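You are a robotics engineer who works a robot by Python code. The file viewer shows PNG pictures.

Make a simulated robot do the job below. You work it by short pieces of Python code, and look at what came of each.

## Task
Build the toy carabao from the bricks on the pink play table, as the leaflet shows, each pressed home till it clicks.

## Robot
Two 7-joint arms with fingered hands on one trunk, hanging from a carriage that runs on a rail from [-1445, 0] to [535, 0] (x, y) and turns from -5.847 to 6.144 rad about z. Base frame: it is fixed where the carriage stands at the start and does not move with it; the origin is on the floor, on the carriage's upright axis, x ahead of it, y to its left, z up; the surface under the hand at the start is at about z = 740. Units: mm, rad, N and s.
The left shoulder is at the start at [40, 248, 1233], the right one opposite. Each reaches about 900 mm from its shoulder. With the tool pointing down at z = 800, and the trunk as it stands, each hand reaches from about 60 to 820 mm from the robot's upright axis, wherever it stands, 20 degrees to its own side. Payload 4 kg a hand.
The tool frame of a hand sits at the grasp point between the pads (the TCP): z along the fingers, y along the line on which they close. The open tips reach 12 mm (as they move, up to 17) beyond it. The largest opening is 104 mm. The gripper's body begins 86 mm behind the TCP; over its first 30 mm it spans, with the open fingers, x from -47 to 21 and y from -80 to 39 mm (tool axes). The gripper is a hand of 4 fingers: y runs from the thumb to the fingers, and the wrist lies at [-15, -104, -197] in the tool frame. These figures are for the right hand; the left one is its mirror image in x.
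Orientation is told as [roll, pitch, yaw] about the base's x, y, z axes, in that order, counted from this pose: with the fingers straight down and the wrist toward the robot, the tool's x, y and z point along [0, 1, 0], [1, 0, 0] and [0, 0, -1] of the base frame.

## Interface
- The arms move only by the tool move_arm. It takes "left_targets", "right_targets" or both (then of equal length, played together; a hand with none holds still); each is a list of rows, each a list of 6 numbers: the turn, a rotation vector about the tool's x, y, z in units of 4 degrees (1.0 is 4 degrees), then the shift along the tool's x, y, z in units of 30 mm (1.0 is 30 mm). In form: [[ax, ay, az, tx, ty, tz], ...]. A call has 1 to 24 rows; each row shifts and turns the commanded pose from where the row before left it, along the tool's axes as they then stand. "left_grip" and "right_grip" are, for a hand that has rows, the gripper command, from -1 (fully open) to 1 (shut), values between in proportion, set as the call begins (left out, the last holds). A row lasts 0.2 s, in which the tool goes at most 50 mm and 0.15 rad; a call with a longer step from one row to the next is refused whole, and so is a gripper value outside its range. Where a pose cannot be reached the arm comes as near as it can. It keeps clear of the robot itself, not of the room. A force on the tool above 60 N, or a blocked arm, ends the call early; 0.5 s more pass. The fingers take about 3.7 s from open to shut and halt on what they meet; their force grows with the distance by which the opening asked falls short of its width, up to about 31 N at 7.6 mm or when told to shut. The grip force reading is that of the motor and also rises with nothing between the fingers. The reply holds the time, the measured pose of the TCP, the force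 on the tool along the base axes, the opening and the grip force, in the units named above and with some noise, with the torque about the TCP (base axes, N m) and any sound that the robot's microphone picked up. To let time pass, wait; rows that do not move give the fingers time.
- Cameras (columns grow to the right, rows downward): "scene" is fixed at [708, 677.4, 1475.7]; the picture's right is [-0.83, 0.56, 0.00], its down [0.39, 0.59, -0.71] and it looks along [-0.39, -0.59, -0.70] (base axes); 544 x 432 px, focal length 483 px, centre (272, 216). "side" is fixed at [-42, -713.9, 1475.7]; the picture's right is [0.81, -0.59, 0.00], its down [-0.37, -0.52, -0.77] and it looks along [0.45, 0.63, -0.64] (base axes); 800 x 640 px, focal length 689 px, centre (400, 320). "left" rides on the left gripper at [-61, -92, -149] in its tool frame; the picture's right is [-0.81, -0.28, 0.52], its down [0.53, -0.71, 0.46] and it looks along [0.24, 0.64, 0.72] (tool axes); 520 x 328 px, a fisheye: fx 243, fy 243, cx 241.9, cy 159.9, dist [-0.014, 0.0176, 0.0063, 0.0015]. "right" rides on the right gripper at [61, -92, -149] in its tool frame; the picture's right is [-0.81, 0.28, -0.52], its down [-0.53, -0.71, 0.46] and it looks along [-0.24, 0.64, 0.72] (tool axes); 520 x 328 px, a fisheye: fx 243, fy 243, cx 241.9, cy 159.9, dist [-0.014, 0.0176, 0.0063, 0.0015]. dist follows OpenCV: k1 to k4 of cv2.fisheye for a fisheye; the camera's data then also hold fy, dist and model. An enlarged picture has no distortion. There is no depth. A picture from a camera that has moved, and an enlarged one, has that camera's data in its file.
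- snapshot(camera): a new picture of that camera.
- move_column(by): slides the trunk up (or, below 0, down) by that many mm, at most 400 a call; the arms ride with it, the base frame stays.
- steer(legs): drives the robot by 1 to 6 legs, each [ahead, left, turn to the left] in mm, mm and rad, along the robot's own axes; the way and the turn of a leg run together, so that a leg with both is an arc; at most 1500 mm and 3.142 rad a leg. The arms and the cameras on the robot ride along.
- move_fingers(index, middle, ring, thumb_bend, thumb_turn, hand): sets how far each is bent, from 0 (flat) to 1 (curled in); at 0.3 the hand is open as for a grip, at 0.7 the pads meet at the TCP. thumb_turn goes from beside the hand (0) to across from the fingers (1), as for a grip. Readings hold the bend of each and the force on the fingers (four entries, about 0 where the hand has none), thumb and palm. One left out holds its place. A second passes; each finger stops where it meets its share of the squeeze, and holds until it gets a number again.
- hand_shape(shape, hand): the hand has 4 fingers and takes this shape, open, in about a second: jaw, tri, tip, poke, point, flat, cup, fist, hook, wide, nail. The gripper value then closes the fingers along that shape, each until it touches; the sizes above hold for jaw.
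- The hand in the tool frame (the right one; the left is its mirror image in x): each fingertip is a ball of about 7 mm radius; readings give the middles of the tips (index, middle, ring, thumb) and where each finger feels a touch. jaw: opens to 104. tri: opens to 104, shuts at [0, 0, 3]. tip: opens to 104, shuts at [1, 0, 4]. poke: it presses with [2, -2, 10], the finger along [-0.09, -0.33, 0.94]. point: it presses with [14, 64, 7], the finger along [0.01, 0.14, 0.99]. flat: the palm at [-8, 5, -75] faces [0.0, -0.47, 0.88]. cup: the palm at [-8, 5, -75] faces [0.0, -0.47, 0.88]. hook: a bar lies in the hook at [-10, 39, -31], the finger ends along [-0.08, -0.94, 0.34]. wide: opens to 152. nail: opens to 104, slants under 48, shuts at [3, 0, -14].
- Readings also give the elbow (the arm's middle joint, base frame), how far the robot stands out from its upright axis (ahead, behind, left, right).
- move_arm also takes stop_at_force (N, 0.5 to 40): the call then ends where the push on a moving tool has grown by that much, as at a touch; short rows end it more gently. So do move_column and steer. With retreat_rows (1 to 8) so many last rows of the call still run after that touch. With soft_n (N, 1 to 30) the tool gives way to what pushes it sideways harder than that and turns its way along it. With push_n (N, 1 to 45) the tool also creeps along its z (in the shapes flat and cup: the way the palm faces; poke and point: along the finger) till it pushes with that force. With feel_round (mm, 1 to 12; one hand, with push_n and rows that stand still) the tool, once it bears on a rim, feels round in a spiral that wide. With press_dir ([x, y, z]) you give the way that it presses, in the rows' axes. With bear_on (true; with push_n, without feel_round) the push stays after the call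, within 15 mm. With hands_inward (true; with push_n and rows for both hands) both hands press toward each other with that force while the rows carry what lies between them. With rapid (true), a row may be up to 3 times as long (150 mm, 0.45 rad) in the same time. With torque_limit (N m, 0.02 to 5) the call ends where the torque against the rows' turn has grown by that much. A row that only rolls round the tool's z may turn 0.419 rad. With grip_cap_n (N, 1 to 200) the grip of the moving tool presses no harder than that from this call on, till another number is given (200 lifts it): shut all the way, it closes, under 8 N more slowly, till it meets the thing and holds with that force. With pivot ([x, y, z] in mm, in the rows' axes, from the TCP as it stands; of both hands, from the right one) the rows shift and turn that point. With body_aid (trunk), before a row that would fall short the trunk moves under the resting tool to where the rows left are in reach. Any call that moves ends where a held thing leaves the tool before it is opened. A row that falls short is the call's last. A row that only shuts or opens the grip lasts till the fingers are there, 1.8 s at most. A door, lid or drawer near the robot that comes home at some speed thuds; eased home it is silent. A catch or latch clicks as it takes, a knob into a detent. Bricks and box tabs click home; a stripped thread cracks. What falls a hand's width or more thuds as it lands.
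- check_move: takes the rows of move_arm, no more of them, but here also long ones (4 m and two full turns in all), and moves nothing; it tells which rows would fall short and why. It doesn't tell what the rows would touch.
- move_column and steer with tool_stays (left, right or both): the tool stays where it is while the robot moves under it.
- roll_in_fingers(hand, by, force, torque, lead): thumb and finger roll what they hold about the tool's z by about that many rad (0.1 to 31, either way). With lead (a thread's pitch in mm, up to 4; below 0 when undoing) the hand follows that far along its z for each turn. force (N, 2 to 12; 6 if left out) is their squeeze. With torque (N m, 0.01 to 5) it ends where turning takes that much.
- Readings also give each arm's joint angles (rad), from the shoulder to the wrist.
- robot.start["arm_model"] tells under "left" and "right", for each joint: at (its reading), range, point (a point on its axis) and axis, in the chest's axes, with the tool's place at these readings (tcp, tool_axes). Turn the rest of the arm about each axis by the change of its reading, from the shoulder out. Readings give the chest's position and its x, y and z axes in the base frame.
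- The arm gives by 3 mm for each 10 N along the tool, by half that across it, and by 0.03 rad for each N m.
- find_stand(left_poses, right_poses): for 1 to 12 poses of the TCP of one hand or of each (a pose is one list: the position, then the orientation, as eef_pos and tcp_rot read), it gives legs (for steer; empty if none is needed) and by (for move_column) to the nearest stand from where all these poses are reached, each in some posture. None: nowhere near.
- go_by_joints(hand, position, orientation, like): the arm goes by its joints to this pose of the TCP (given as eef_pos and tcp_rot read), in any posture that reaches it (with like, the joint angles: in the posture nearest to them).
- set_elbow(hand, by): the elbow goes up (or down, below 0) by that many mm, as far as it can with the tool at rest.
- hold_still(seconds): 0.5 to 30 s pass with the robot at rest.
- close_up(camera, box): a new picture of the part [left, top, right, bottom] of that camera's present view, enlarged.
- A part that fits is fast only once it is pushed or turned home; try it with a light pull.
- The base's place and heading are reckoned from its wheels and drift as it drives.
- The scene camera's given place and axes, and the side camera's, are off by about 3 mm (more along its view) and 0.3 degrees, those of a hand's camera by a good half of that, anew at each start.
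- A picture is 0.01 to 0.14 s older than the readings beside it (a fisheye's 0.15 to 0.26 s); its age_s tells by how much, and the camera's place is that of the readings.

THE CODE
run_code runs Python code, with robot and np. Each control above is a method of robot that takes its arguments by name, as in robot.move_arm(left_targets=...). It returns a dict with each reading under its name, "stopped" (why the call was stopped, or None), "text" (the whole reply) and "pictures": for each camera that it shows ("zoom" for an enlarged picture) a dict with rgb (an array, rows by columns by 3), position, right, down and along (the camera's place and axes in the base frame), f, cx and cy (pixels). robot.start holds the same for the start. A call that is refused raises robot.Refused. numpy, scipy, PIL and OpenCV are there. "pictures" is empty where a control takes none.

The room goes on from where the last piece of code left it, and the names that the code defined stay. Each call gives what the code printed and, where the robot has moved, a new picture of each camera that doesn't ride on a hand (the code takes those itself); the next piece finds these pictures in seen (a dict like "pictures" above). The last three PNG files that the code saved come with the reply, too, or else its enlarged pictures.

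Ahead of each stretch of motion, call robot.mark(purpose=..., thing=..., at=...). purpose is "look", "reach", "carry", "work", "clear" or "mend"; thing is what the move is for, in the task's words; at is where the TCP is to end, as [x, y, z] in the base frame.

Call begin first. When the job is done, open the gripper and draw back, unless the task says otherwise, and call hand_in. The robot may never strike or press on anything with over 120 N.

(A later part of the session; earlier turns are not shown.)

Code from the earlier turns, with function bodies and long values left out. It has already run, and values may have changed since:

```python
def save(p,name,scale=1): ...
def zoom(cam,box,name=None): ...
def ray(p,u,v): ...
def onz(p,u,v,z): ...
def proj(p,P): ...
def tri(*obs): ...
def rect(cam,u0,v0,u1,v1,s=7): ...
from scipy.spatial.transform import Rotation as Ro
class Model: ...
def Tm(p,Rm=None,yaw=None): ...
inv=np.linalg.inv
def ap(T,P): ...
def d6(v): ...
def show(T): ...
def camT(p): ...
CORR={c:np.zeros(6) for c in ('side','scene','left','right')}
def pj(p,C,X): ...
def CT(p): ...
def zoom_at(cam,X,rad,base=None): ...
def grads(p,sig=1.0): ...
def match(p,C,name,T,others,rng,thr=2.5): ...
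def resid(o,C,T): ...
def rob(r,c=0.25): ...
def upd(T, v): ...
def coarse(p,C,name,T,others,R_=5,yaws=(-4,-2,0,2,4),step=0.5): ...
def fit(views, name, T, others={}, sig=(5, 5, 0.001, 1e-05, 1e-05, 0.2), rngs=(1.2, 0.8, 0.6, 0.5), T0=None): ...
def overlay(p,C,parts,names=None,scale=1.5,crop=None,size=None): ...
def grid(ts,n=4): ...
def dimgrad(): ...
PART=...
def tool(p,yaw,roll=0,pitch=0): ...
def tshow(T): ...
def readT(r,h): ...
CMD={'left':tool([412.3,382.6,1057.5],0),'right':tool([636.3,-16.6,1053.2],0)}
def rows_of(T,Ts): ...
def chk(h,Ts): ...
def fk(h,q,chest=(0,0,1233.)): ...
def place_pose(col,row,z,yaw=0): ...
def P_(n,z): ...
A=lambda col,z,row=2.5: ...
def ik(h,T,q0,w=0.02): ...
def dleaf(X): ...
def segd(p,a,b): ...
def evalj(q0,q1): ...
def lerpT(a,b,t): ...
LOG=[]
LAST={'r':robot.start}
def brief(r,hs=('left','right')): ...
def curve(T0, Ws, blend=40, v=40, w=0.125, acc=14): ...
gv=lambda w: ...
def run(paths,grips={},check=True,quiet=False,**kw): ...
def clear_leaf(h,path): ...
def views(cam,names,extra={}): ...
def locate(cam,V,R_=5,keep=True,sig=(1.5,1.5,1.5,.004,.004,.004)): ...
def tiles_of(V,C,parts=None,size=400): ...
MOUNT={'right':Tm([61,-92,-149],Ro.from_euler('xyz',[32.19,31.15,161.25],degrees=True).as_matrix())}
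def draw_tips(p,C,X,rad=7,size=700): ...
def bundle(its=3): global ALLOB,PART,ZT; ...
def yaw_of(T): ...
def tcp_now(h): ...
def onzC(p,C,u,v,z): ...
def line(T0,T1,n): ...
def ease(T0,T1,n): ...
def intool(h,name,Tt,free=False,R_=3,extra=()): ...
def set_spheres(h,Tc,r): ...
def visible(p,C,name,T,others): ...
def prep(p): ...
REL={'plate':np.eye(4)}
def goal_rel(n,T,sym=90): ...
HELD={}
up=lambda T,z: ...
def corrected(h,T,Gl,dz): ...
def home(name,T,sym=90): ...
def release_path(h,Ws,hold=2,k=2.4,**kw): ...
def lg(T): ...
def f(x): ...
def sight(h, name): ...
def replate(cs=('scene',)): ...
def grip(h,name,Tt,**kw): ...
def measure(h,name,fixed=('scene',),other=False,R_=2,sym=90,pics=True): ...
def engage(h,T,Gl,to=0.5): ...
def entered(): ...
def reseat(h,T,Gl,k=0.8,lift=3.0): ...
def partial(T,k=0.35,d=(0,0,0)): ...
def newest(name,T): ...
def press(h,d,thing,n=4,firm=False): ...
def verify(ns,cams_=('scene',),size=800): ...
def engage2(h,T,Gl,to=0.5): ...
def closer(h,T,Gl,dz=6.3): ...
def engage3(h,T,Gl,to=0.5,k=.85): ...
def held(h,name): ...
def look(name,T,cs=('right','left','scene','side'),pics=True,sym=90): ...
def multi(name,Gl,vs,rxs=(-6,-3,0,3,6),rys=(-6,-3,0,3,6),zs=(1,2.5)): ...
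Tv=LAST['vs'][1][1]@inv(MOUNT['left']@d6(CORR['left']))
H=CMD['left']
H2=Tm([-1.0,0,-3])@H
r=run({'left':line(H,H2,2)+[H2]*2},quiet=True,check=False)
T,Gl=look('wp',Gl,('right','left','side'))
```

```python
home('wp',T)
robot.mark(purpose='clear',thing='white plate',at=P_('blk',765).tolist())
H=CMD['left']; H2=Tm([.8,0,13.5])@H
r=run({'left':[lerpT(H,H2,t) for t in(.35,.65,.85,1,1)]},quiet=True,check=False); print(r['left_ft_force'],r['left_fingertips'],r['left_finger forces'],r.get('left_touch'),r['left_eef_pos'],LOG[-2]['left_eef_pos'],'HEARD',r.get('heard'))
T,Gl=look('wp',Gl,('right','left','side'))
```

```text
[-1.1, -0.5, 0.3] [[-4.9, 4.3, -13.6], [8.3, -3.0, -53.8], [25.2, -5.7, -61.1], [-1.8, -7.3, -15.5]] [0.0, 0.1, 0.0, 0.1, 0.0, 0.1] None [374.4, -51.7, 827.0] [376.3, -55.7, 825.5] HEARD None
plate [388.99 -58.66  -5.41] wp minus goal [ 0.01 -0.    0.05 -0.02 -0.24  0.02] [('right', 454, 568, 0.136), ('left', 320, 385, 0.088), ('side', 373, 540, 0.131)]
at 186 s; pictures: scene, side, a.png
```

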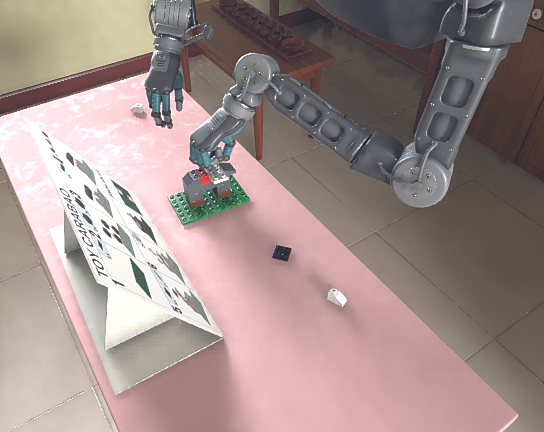

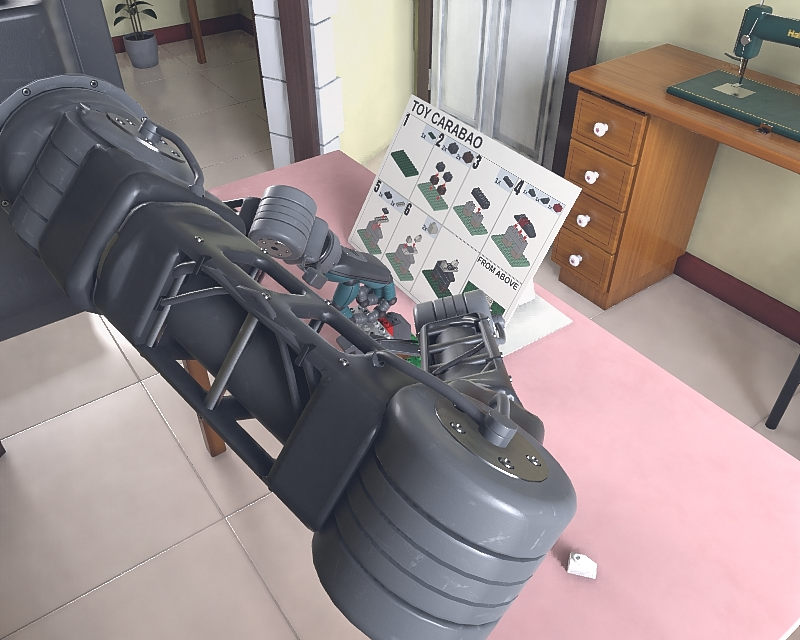

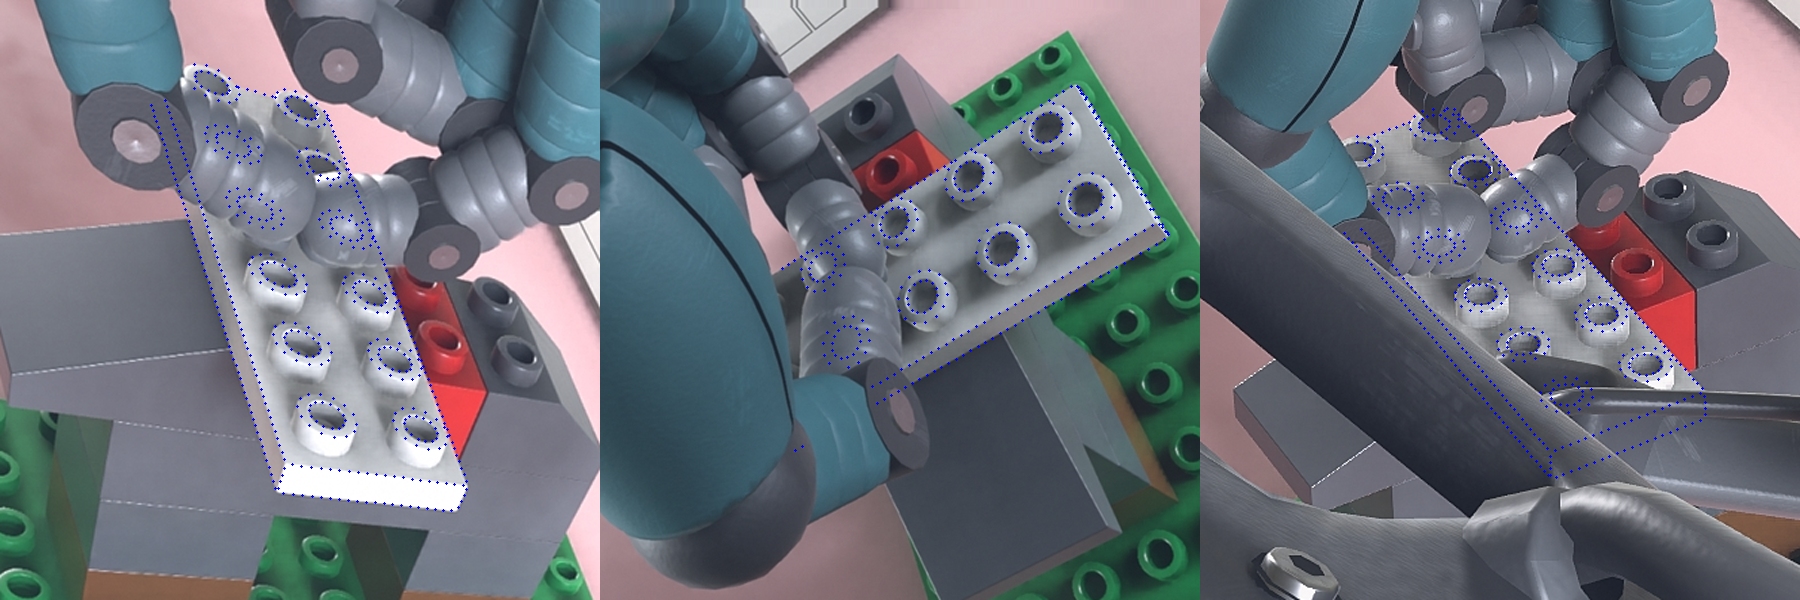

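```python
W=tool(P_('blk',757)+[1,2,0],yaw_of(PART['blk']))
robot.mark(purpose='reach',thing='black plate',at=P_('blk',733).tolist())
U=CMD['left']; pa=curve(U,[up(U,26),Tm([-8,75,20])@U@Tm([0,0,0],yaw=16),up(W,10),W],blend=16)+[W]*2; print([tshow(x)[[0,1,2,5]].round().tolist() for x in pa])
r=run({'left':pa[:1]},quiet=True) if False else None
r=run({'left':pa},{'left':gv(43)},quiet=True); print(r['left_finger_gap'],r['left_fingertips'])
replate(); verify(['red','rump','head','wp'],('scene','right'))
Tq,Tt,ok=sight('left','blk'); assert ok
bias=readT(r,'left')[:3,3]-CMD['left'][:3,3]
G=tool(Tq[:3,3]+[0,0,-4],yaw_of(Tq))@Tm([1.5,1.5,0])
r=run({'left':ease(CMD['left'],G,3)},quiet=True)
r=run({'left':[G]*5},quiet=True,check=False,push_n=3); print(r['left_ft_force'],r['left_finger forces'],r.get('left_touch'),r['left_eef_pos'])
Tq,Tt,ok=sight('left','blk')
```

```text
[[373.0, -52.0, 835.0, -5.0], [373.0, -46.0, 853.0, -7.0], [370.0, -17.0, 851.0, -13.0], [366.0, 17.0, 848.0, -20.0], [361.0, 51.0, 832.0, -27.0], [356.0, 85.0, 813.0, -34.0], [351.0, 119.0, 793.0, -41.0], [347.0, 148.0, 776.0, -47.0], [345.0, 164.0, 764.0, -50.0], [345.0, 165.0, 757.0, -50.0], [345.0, 165.0, 757.0, -50.0], [345.0, 165.0, 757.0, -50.0]]
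42.6 [[-1.0, 28.5, -14.3], [9.4, -3.7, -47.8], [25.2, -7.4, -54.8], [-0.8, -28.7, -15.2]]
plate [389.01 -58.65 739.43   0.     0.    -5.43] [('scene', 1418, 1464, 0.092)]
red [ 0.08  0.08  0.   -0.27 -0.06  0.32] [('scene', 118, 120, 0.085), ('right', 88, 94, 0.083)]
rump [ 0.33  0.15 -0.03  0.09 -0.22  0.34] [('scene', 207, 216, 0.095), ('right', 161, 189, 0.088)]
head [-0.17  0.06 -0.03  0.24 -0.05  0.19] [('scene', 72, 78, 0.109), ('right', 138, 139, 0.079)]
wp [-0.01 -0.2  -0.12  0.02 -0.01  0.02] [('scene', 573, 586, 0.088), ('right', 550, 585, 0.078)]
blk seen [345.48 163.32 741.17   0.    -0.03 -50.28] map [343.72 162.78 739.43   0.     0.   -50.36] in tool [ 0.42  0.37 15.08] [('left', 207, 214, 0.063)]
[0.0, 0.0, 3.3] [2.4, 0.0, 0.0, 0.1, 1.3, 0.0] [[-5.7, 24.8, -6.5], None, None, [2.2, -24.3, -6.9]] [349.3, 163.5, 733.3]
blk seen [346.74 163.52 739.92  -0.02  -0.01 -50.36] map [343.72 162.78 739.43   0.     0.   -50.36] in tool [-2.29 -2.76 -7.16] [('left', 185, 209, 0.065)]
at 191 s; pictures: scene, side, v.png, a.png
```

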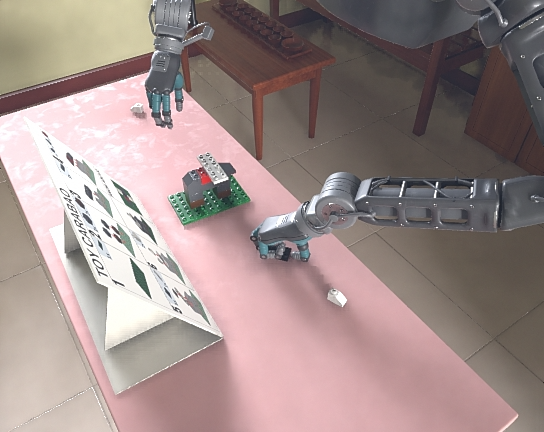

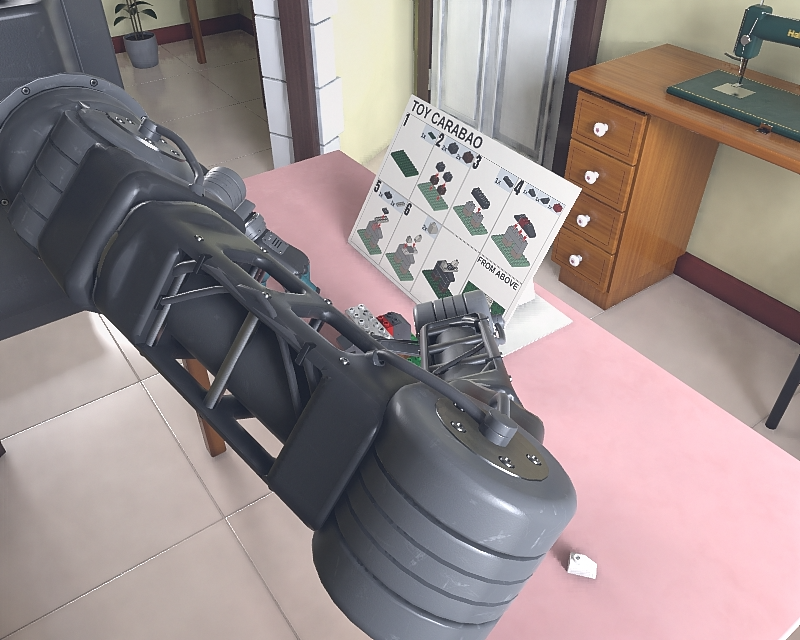

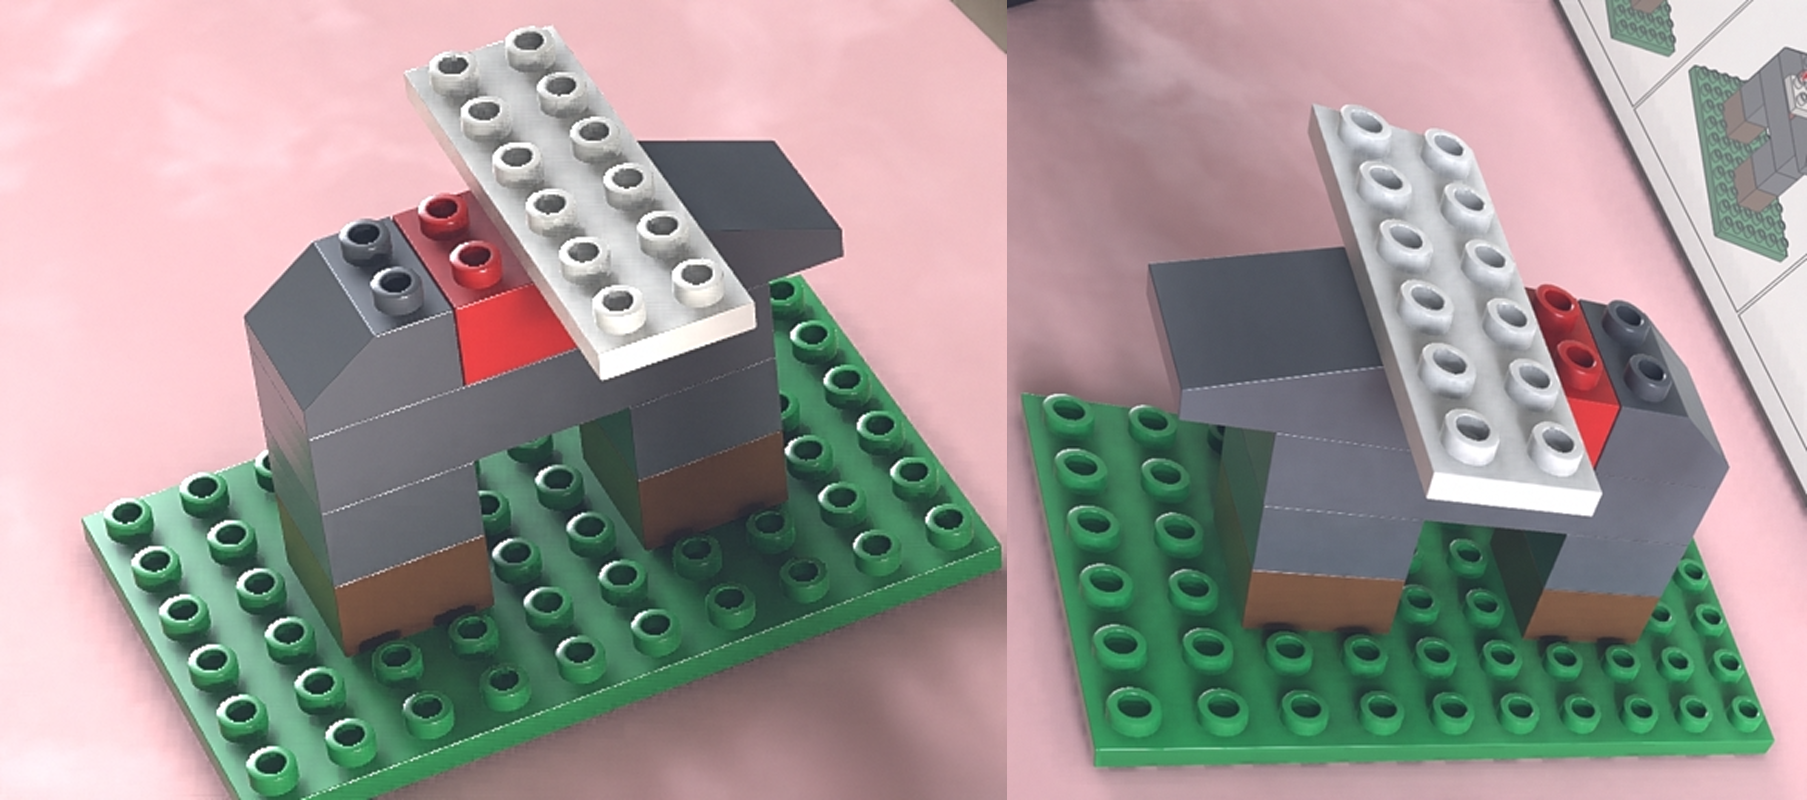

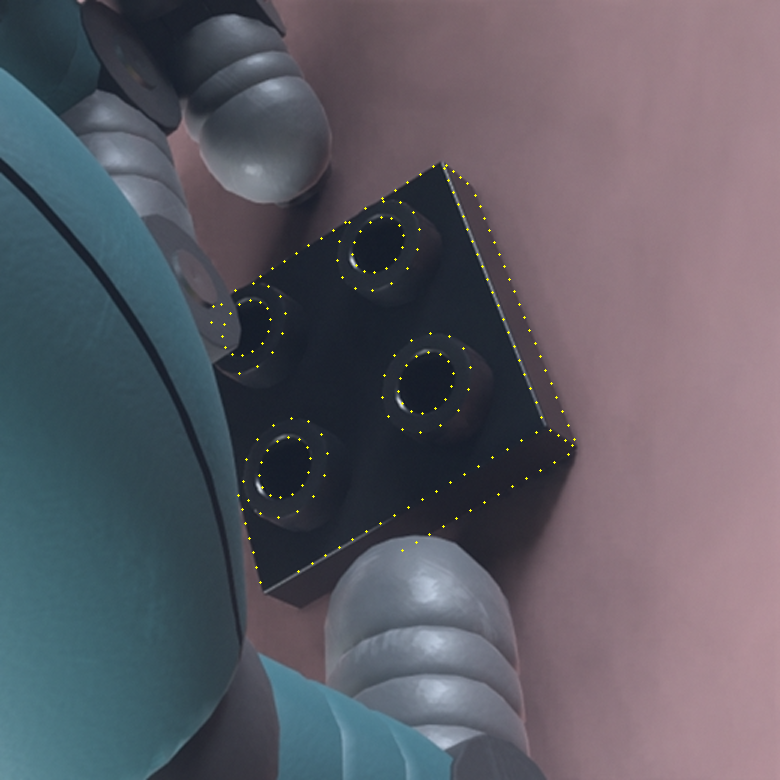

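```python
r=run({'left':[G]*7},{'left':1.0},quiet=True,check=False,push_n=3,grip_cap_n=5); print(r['clock'],r['left_finger_gap'],r['left_finger forces'],r.get('left_touch'),r['left_ft_force'])
HELD['left']=Tt; assert held('left','blk') and r['left_finger forces'][0]>3.5
robot.mark(purpose='carry',thing='black plate',at=A(3.5,824).tolist())
CMD['left']=G=up(G,r['left_eef_pos'][2]-bias[2]-G[2,3])
r=run({'left':[up(G,6),up(G,14),up(G,20),up(G,20)]},quiet=True,check=False); print(r['left_eef_pos'],tshow(CMD['left']),bias)
held('left','blk')
```

```text
192.9 27.6 [6.3, 0.0, 0.0, 0.1, 6.2, 0.1] [[-1.3, 15.2, -10.6], None, None, [0.6, -17.5, -10.7]] [0.9, 1.1, 2.7]
blk in tool [-2.81 -1.79 -7.66] world [345.91 163.2  739.91  -0.46  -0.03 -51.13] [('left', 163, 180, 0.058)] [6.3, 0.0, 0.0, 0.1, 6.2, 0.1]
tips in part frame [[22.0, -0.1, 6.0], [-1.1, 12.2, 49.5], [-20.4, 0.3, 7.4]]
[347.3, 164.7, 753.3] [347.41 164.56 753.5    0.     0.   -50.28] [-0.12 -1.78 -1.4 ]
blk in tool [-2.63 -1.59 -6.86] world [346.46 163.57 761.46   3.16  -0.45 -51.17] [('left', 174, 183, 0.055)] [4.5, 0.1, 0.0, 0.0, 4.4, 0.1]
tips in part frame [[21.8, 0.1, 6.7], [-1.1, 15.1, 49.5], [-20.6, 0.6, 8.2]]
at 194 s; pictures: scene, side, g.png
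```

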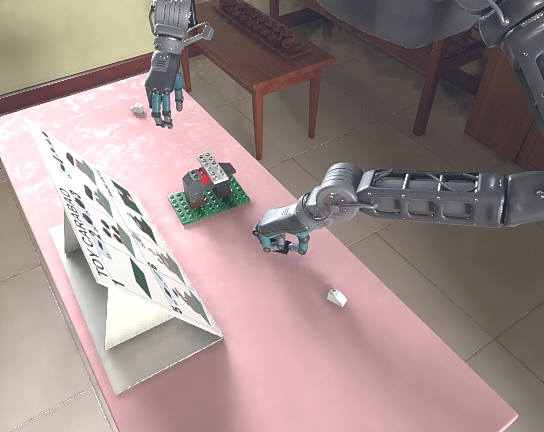

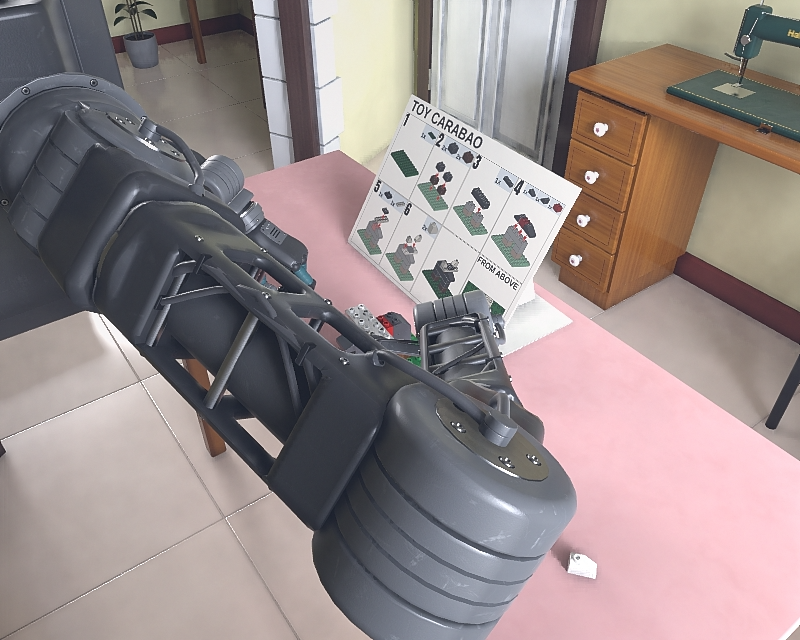

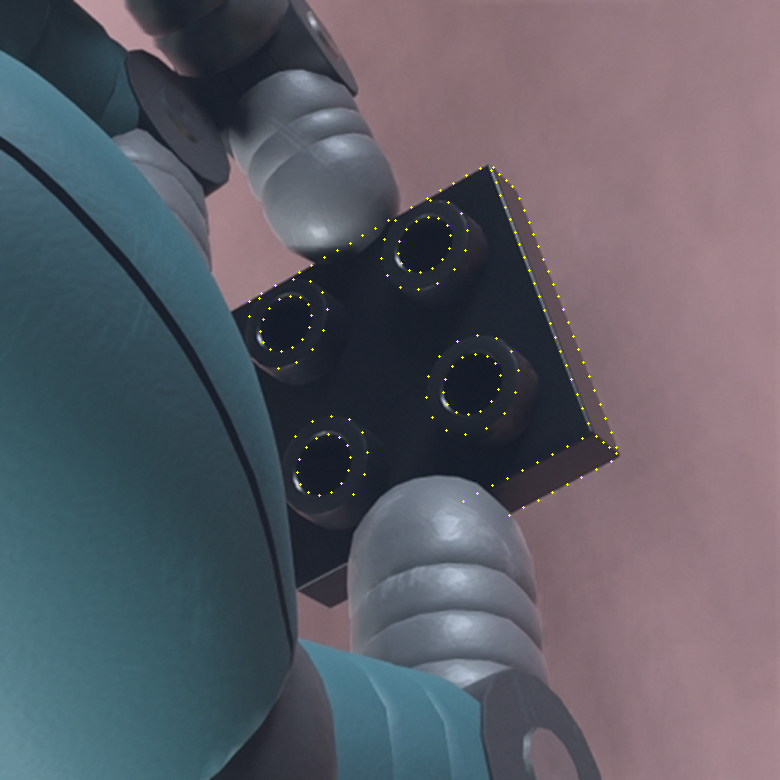

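```python
H=Tm([.3,2.5,1])@place_pose(3.5,2.5,89.6+11,0)@inv(HELD['left']); print(tshow(H))
M2=Tm(H[:3,3]+[-6,85,12],lerpT(CMD['left'],H,.72)[:3,:3])
pa=curve(CMD['left'],[M2,up(H,9),H],blend=40,acc=10,v=36)+[H]*2; print([tshow(x)[[0,1,2,5]].round().tolist() for x in pa])
r=run({'left':pa},quiet=True)
held('left','blk')
T,Gl=measure('left','blk',other=True)
```

```text
[375.11 -52.5  834.03  -3.03   0.32  -4.58]
[[348.0, 161.0, 756.0, -49.0], [350.0, 149.0, 764.0, -47.0], [353.0, 131.0, 777.0, -42.0], [357.0, 104.0, 796.0, -35.0], [362.0, 77.0, 815.0, -28.0], [366.0, 49.0, 834.0, -22.0], [370.0, 17.0, 844.0, -15.0], [373.0, -16.0, 844.0, -10.0], [374.0, -39.0, 843.0, -7.0], [375.0, -52.0, 839.0, -5.0], [375.0, -52.0, 834.0, -5.0], [375.0, -52.0, 834.0, -5.0], [375.0, -52.0, 834.0, -5.0]]
blk in tool [-2.19 -2.03 -5.85] world [374.81 -54.59 840.83   5.14  -2.05  -5.59] [('left', 170, 186, 0.053)] [4.8, 0.0, 0.0, 0.0, 5.1, 0.0]
tips in part frame [[23.4, 1.3, 7.1], [1.4, 19.0, 49.1], [-19.7, 1.0, 10.0]]
fit [('left', 'plate', 274, 0.07), ('left', 'blk', 153, 0.06), ('right', 'plate', 62, 0.08), ('right', 'blk', 190, 0.07), ('scene', 'plate', 1305, 0.09), ('scene', 'blk', 81, 0.27), ('left', 'plate', 878, 0.19), ('right', 'plate', 1202, 0.1)]
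plate [389.05 -58.72 739.43   0.     0.    -5.42] moved [ 0.04 -0.07  0.01]
tcp by vision [374.46 -54.94 831.96  -3.     0.48  -4.57] minus cmd [-0.64 -2.43 -2.06] in tool [-2.19 -2.05 -5.92]
blk minus goal (base axes, mm, deg): [-0.8   0.56  8.98  5.09 -2.84 -0.01]
at 197 s; pictures: scene, side, g.png, a.png
```

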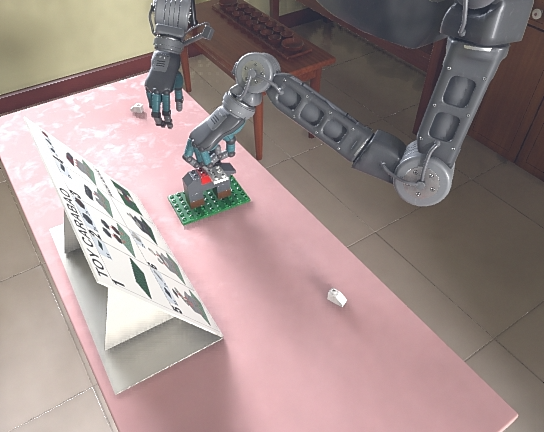

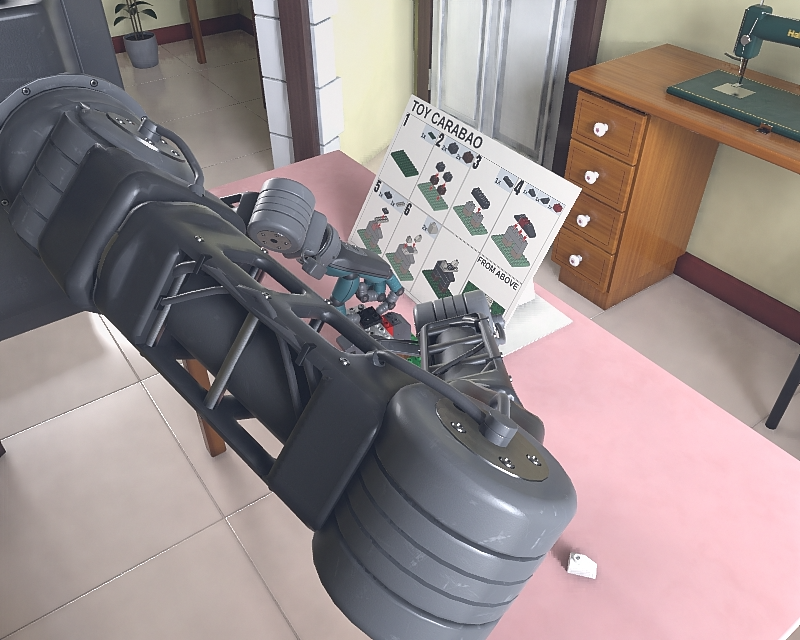

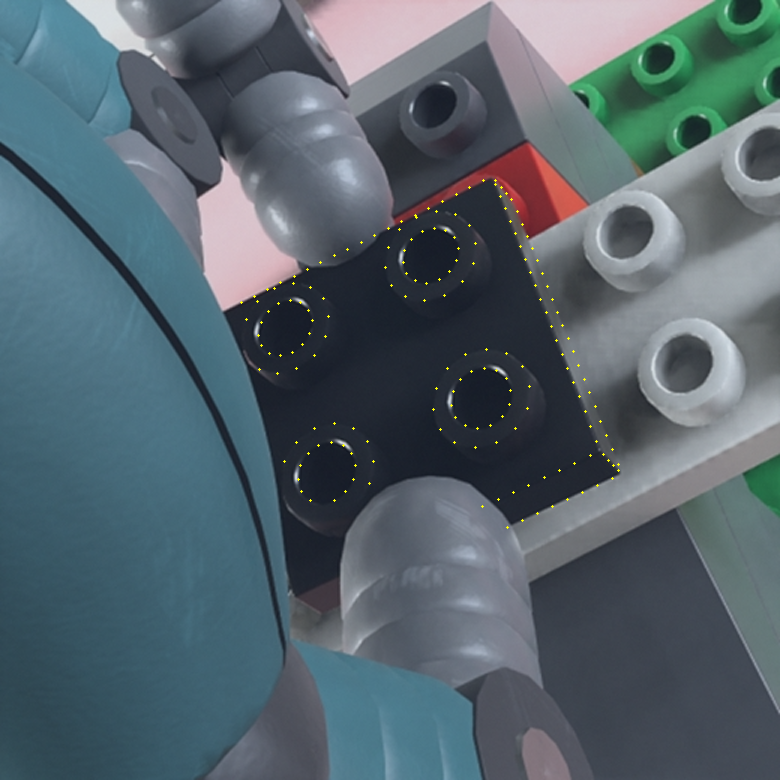

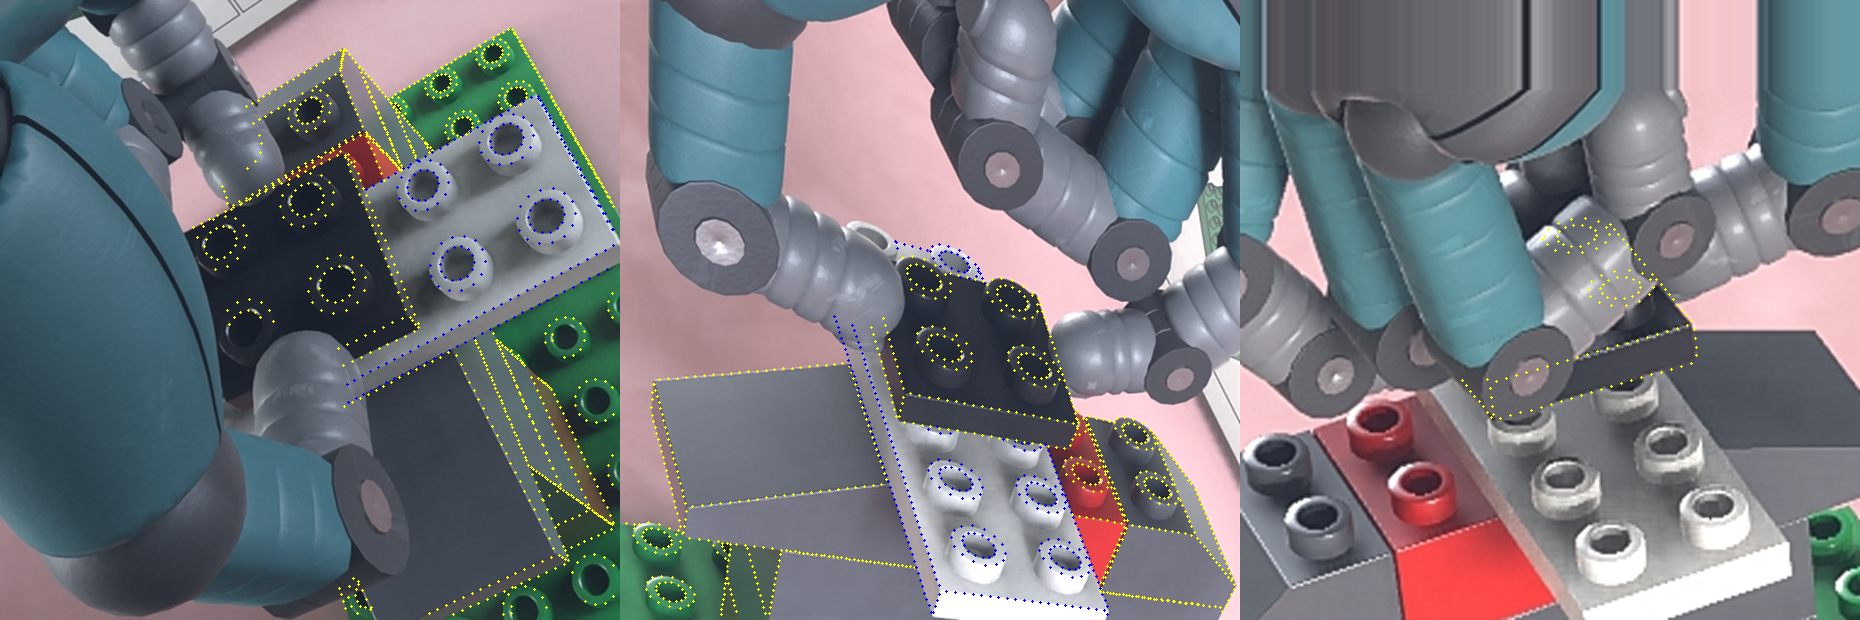

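```python
Tp=upd(T,np.r_[0,0,0,np.radians([-1.5,0,0])])
closer('left',Tp,Gl,6.8); T,Gl=measure('left','blk',other=True)
```

```text
fit [('left', 'plate', 266, 0.07), ('left', 'blk', 152, 0.06), ('right', 'plate', 60, 0.08), ('right', 'blk', 193, 0.09), ('scene', 'plate', 1329, 0.09), ('scene', 'blk', 70, 0.27), ('left', 'plate', 679, 0.1), ('right', 'plate', 1211, 0.1)]
plate [389.05 -58.69 739.43   0.     0.    -5.42] moved [0.   0.03 0.  ]
tcp by vision [375.27 -55.12 829.54  -5.99   2.14  -4.64] minus cmd [-0.44 -1.79 -1.92] in tool [-1.81 -1.66 -5.39]
blk minus goal (base axes, mm, deg): [ 0.59  0.94  6.12  2.69 -0.83  0.54]
at 197 s; pictures: scene, side, a.png
```

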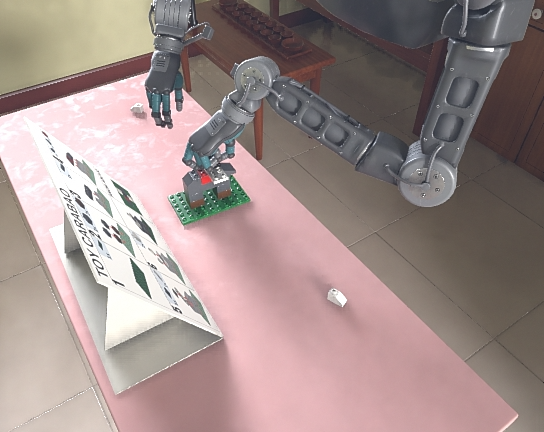

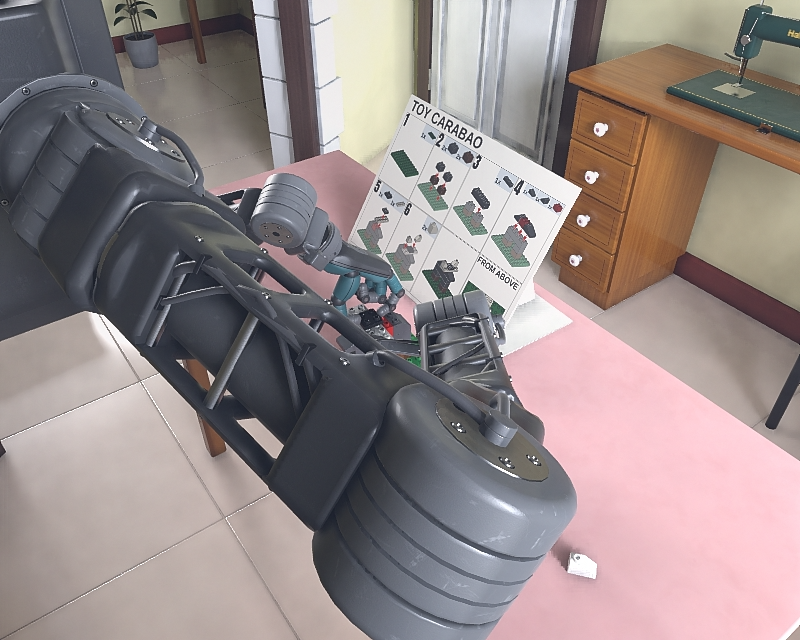

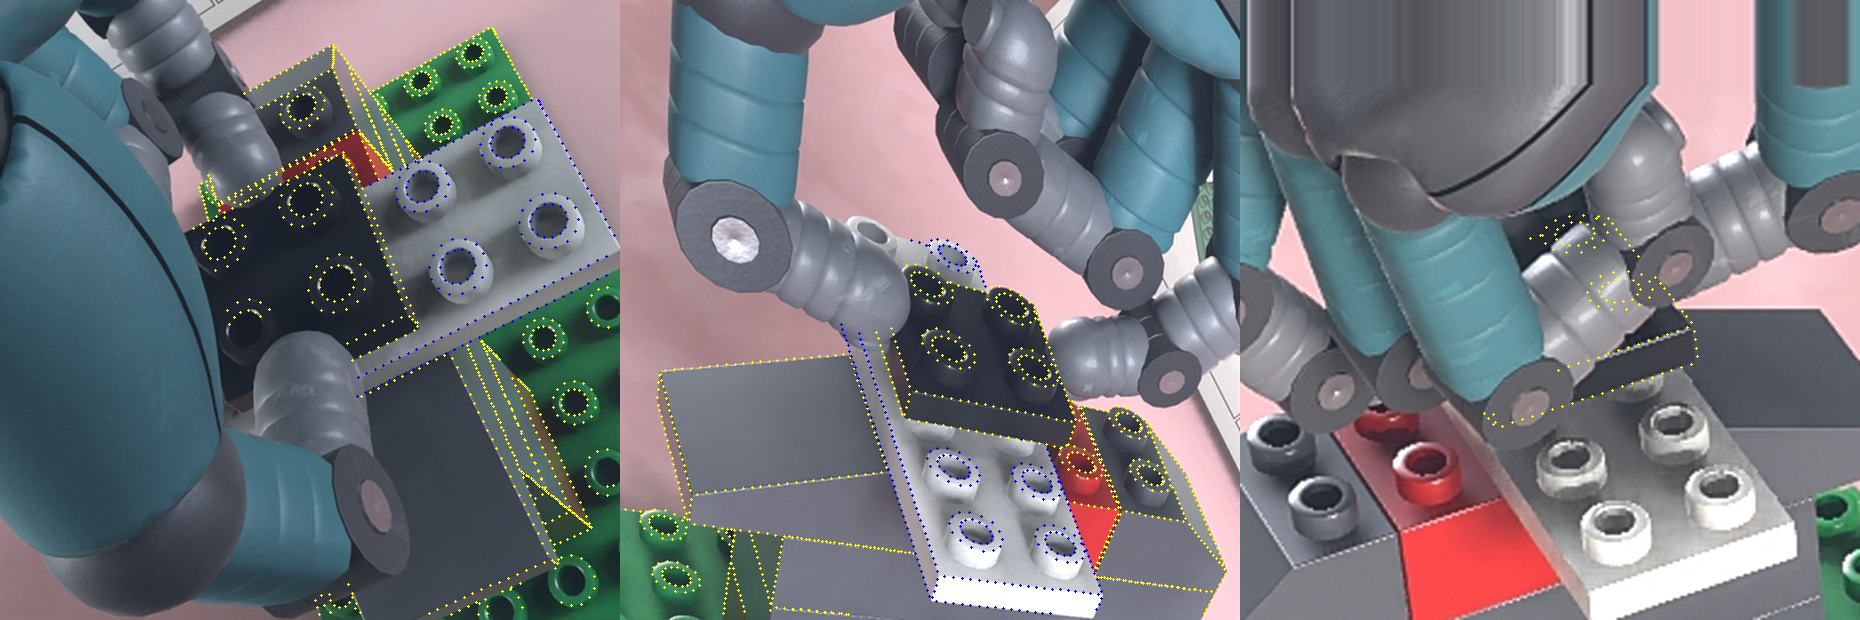

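```python
Tp=upd(T,np.r_[0,0,0,np.radians([-2.7,.4,0])])
engage3('left',Tp,Gl,to=1.5,k=.8); T,Gl=measure('left','blk',other=True); r=LAST['r']; print(r['left_finger forces'],ap(inv(HELD['left']),r['left_fingertips']))
```

```text
force [-0.72, 0.7, 3.61] [-0.03, -0.02, 0.02] heard None
fit [('left', 'plate', 274, 0.07), ('left', 'blk', 159, 0.06), ('right', 'plate', 75, 0.08), ('right', 'blk', 186, 0.07), ('scene', 'plate', 1327, 0.09), ('scene', 'blk', 75, 0.26), ('left', 'plate', 729, 0.1), ('right', 'plate', 1216, 0.19)]
plate [389.33 -58.54 739.43   0.     0.    -5.42] moved [0.28 0.15 0.  ]
tcp by vision [375.44 -55.75 825.81  -6.7    3.04  -5.16] minus cmd [ 0.2  -1.65 -1.02] in tool [-2.18 -2.23 -6.07]
blk minus goal (base axes, mm, deg): [ 0.02 -0.    3.17 -0.69  0.   -0.02]
[6.5, 0.0, 0.0, 0.1, 7.9, 0.1] [[ 23.63   0.76   6.75]
 [  2.11  17.28  49.45]
 [ -0.08  33.23  55.03]
 [-19.81   0.63   9.18]]
at 199 s; pictures: scene, side, a.png
```

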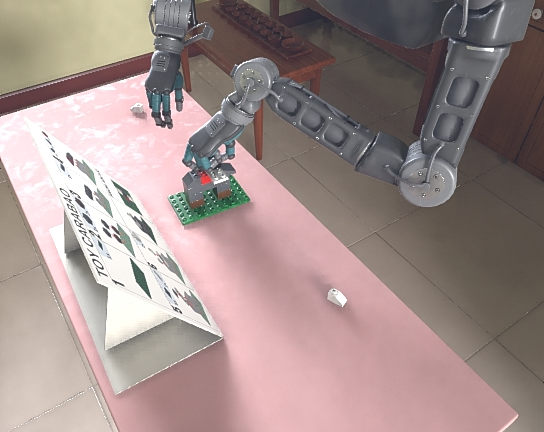

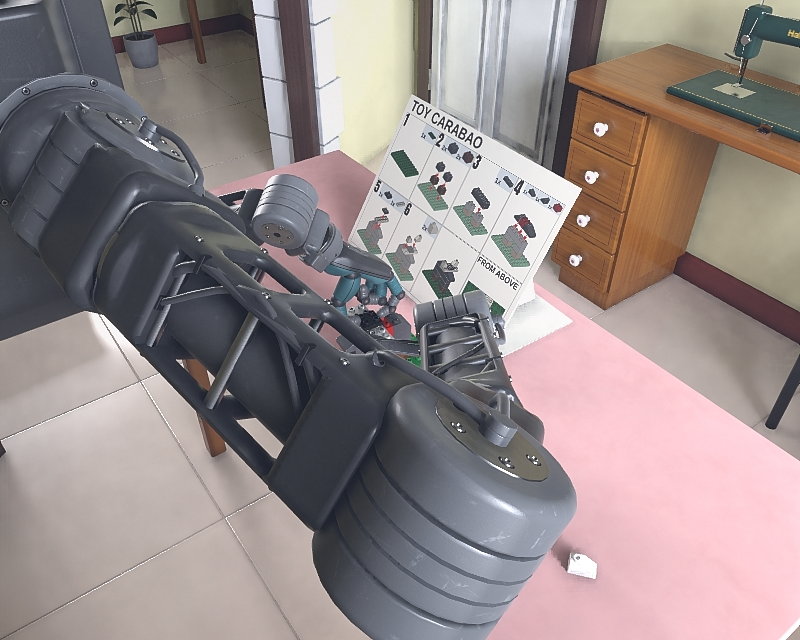

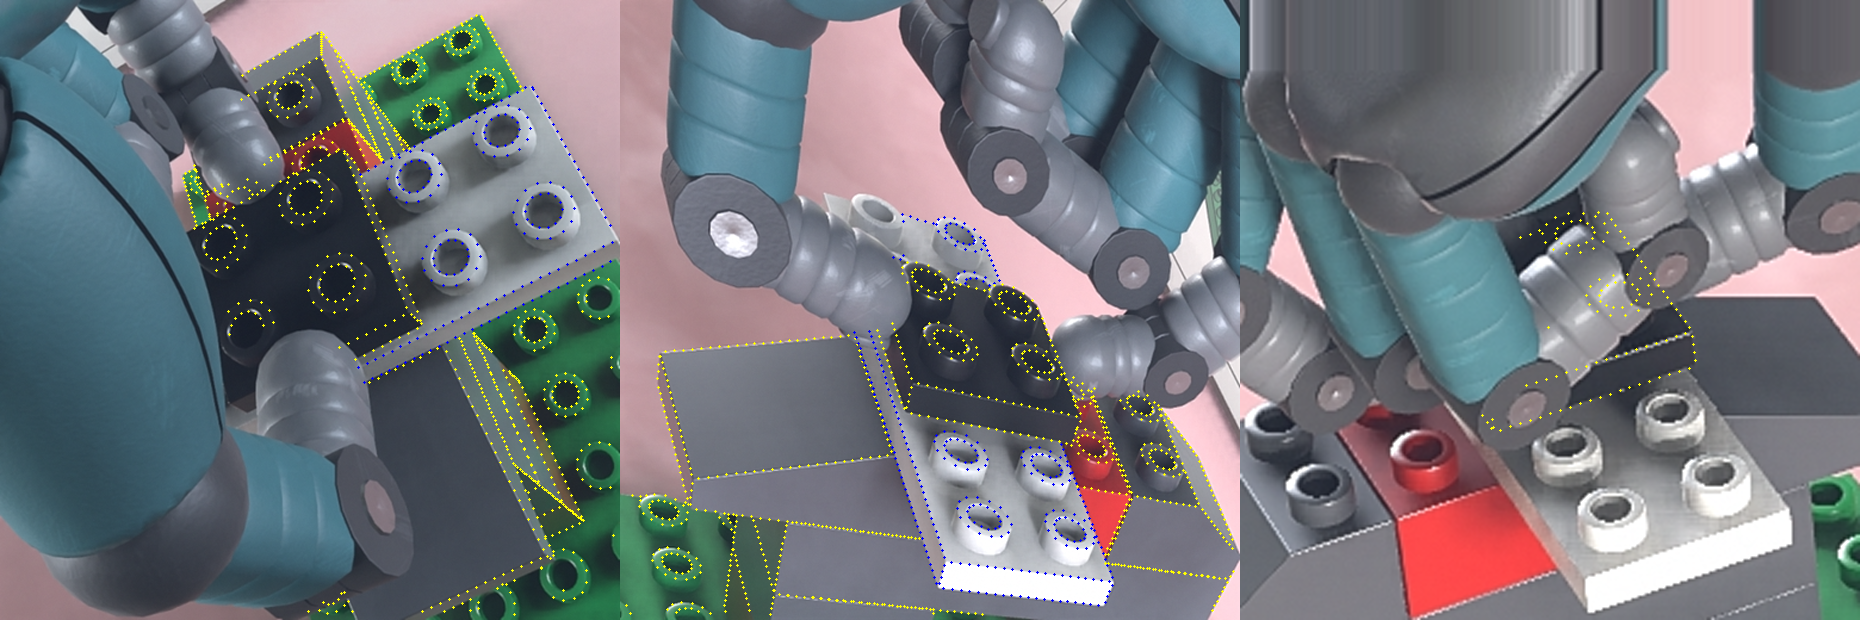

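```python
robot.mark(purpose='work',thing='black plate',at=CMD['left'][:3,3].tolist())
H=CMD['left']; H2=Tm([-.4,.5,-7.5])@H
r=run({'left':line(H,H2,5)+[H2]*2},{'left':1.0},quiet=True,check=False,grip_cap_n=16); print(r['left_mean force'],r['left_fingertips'],r['left_finger forces'],r['left_touch'],'HEARD',r.get('heard'))
T,Gl=measure('left','blk',other=True); print(ap(inv(HELD['left']),r['left_fingertips']))
```

```text
[-2.83, 1.11, 13.44] [[-1.8, 20.5, -14.7], [9.1, -2.8, -58.0], [25.2, -4.1, -64.8], [-2.3, -22.5, -14.2]] [17.6, 0.0, 0.0, 0.0, 22.2, 0.0] [[2.0, 12.6, -9.3], None, None, [0.3, -16.9, -8.9]] HEARD None
fit [('left', 'plate', 283, 0.07), ('left', 'blk', 153, 0.06), ('right', 'plate', 88, 0.08), ('right', 'blk', 177, 0.1), ('scene', 'plate', 1345, 0.09), ('scene', 'blk', 69, 0.18), ('left', 'plate', 681, 0.1), ('right', 'plate', 1202, 0.1)]
plate [389.45 -58.58 739.43   0.     0.    -5.44] moved [ 0.12 -0.04 -0.02]
tcp by vision [375.96 -55.99 822.71  -6.83   2.86  -5.16] minus cmd [ 1.13 -2.39  3.38] in tool [-2.14 -2.62 -6.57]
blk minus goal (base axes, mm, deg): [ 0.04 -0.07  0.58 -0.46 -2.23 -0.06]
[[ 23.74   1.41   5.94]
 [  4.16  17.07  49.62]
 [  3.21  33.84  54.63]
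 [-19.12   0.6    9.34]]
at 200 s; pictures: scene, side, a.png
```

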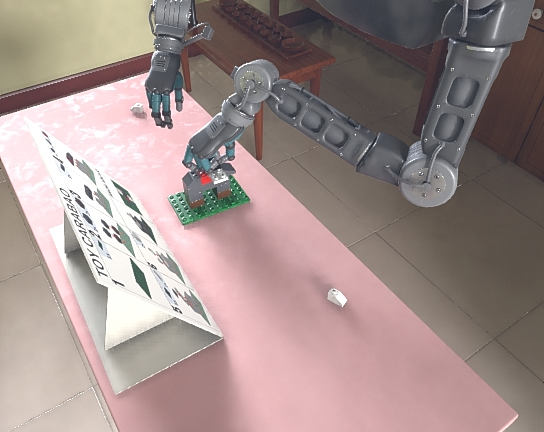

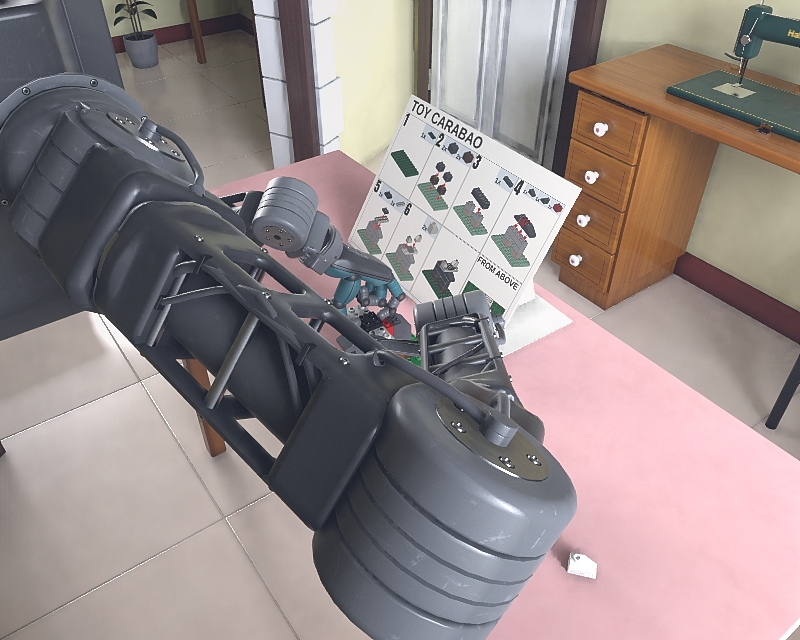

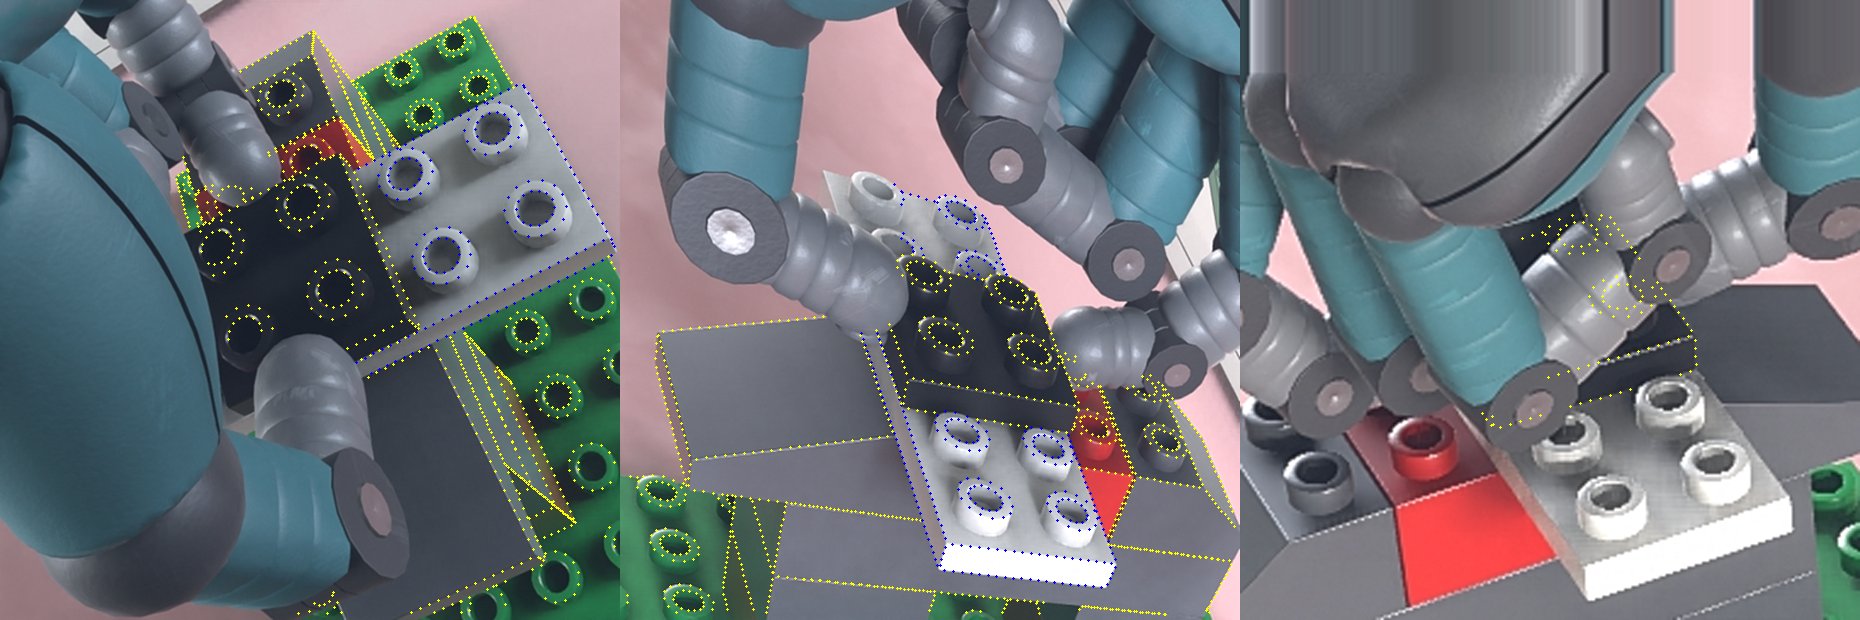

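```python
H=CMD['left']; pv=ap(Gl,[-16,0,4]); H2=Tm([-.3,.2,-2.2])@Tm(pv)@Tm([0,0,0],Ro.from_rotvec(np.radians(2.5)*PART['plate'][:3,1]).as_matrix())@Tm(-pv)@H
r=run({'left':line(H,H2,3)+[H2]*2},quiet=True,check=False); print(r['left_mean force'],r['left_fingertips'],r['left_finger forces'],r['left_touch'],'HEARD',r.get('heard'))
T,Gl=measure('left','blk',other=True); print(ap(inv(HELD['left']),r['left_fingertips']))
```

```text
[-3.02, 1.28, 14.41] [[-1.8, 20.5, -14.7], [9.8, -2.0, -58.3], [25.2, -4.1, -64.8], [-2.3, -22.5, -14.2]] [22.7, 0.1, 0.0, 0.0, 22.8, 0.0] [[0.3, 14.4, -9.6], None, None, [-0.2, -16.7, -10.3]] HEARD click
fit [('left', 'plate', 292, 0.07), ('left', 'blk', 154, 0.06), ('right', 'plate', 108, 0.08), ('right', 'blk', 175, 0.08), ('scene', 'plate', 1353, 0.09), ('scene', 'blk', 57, 0.27), ('left', 'plate', 738, 0.1), ('right', 'plate', 1217, 0.1)]
plate [389.57 -58.63 739.43   0.     0.    -5.44] moved [ 0.12 -0.05  0.  ]
tcp by vision [375.36 -56.28 821.19  -7.44   5.23  -5.27] minus cmd [ 1.44 -2.94  4.79] in tool [-2.02 -2.32 -7.34]
blk minus goal (base axes, mm, deg): [ 0.01 -0.06 -0.12 -0.36  0.1  -0.07]
[[ 23.38   1.23   5.2 ]
 [  4.65  18.02  48.89]
 [  2.9   34.1   53.62]
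 [-19.48   0.47   8.63]]
at 202 s; pictures: scene, side, a.png
```

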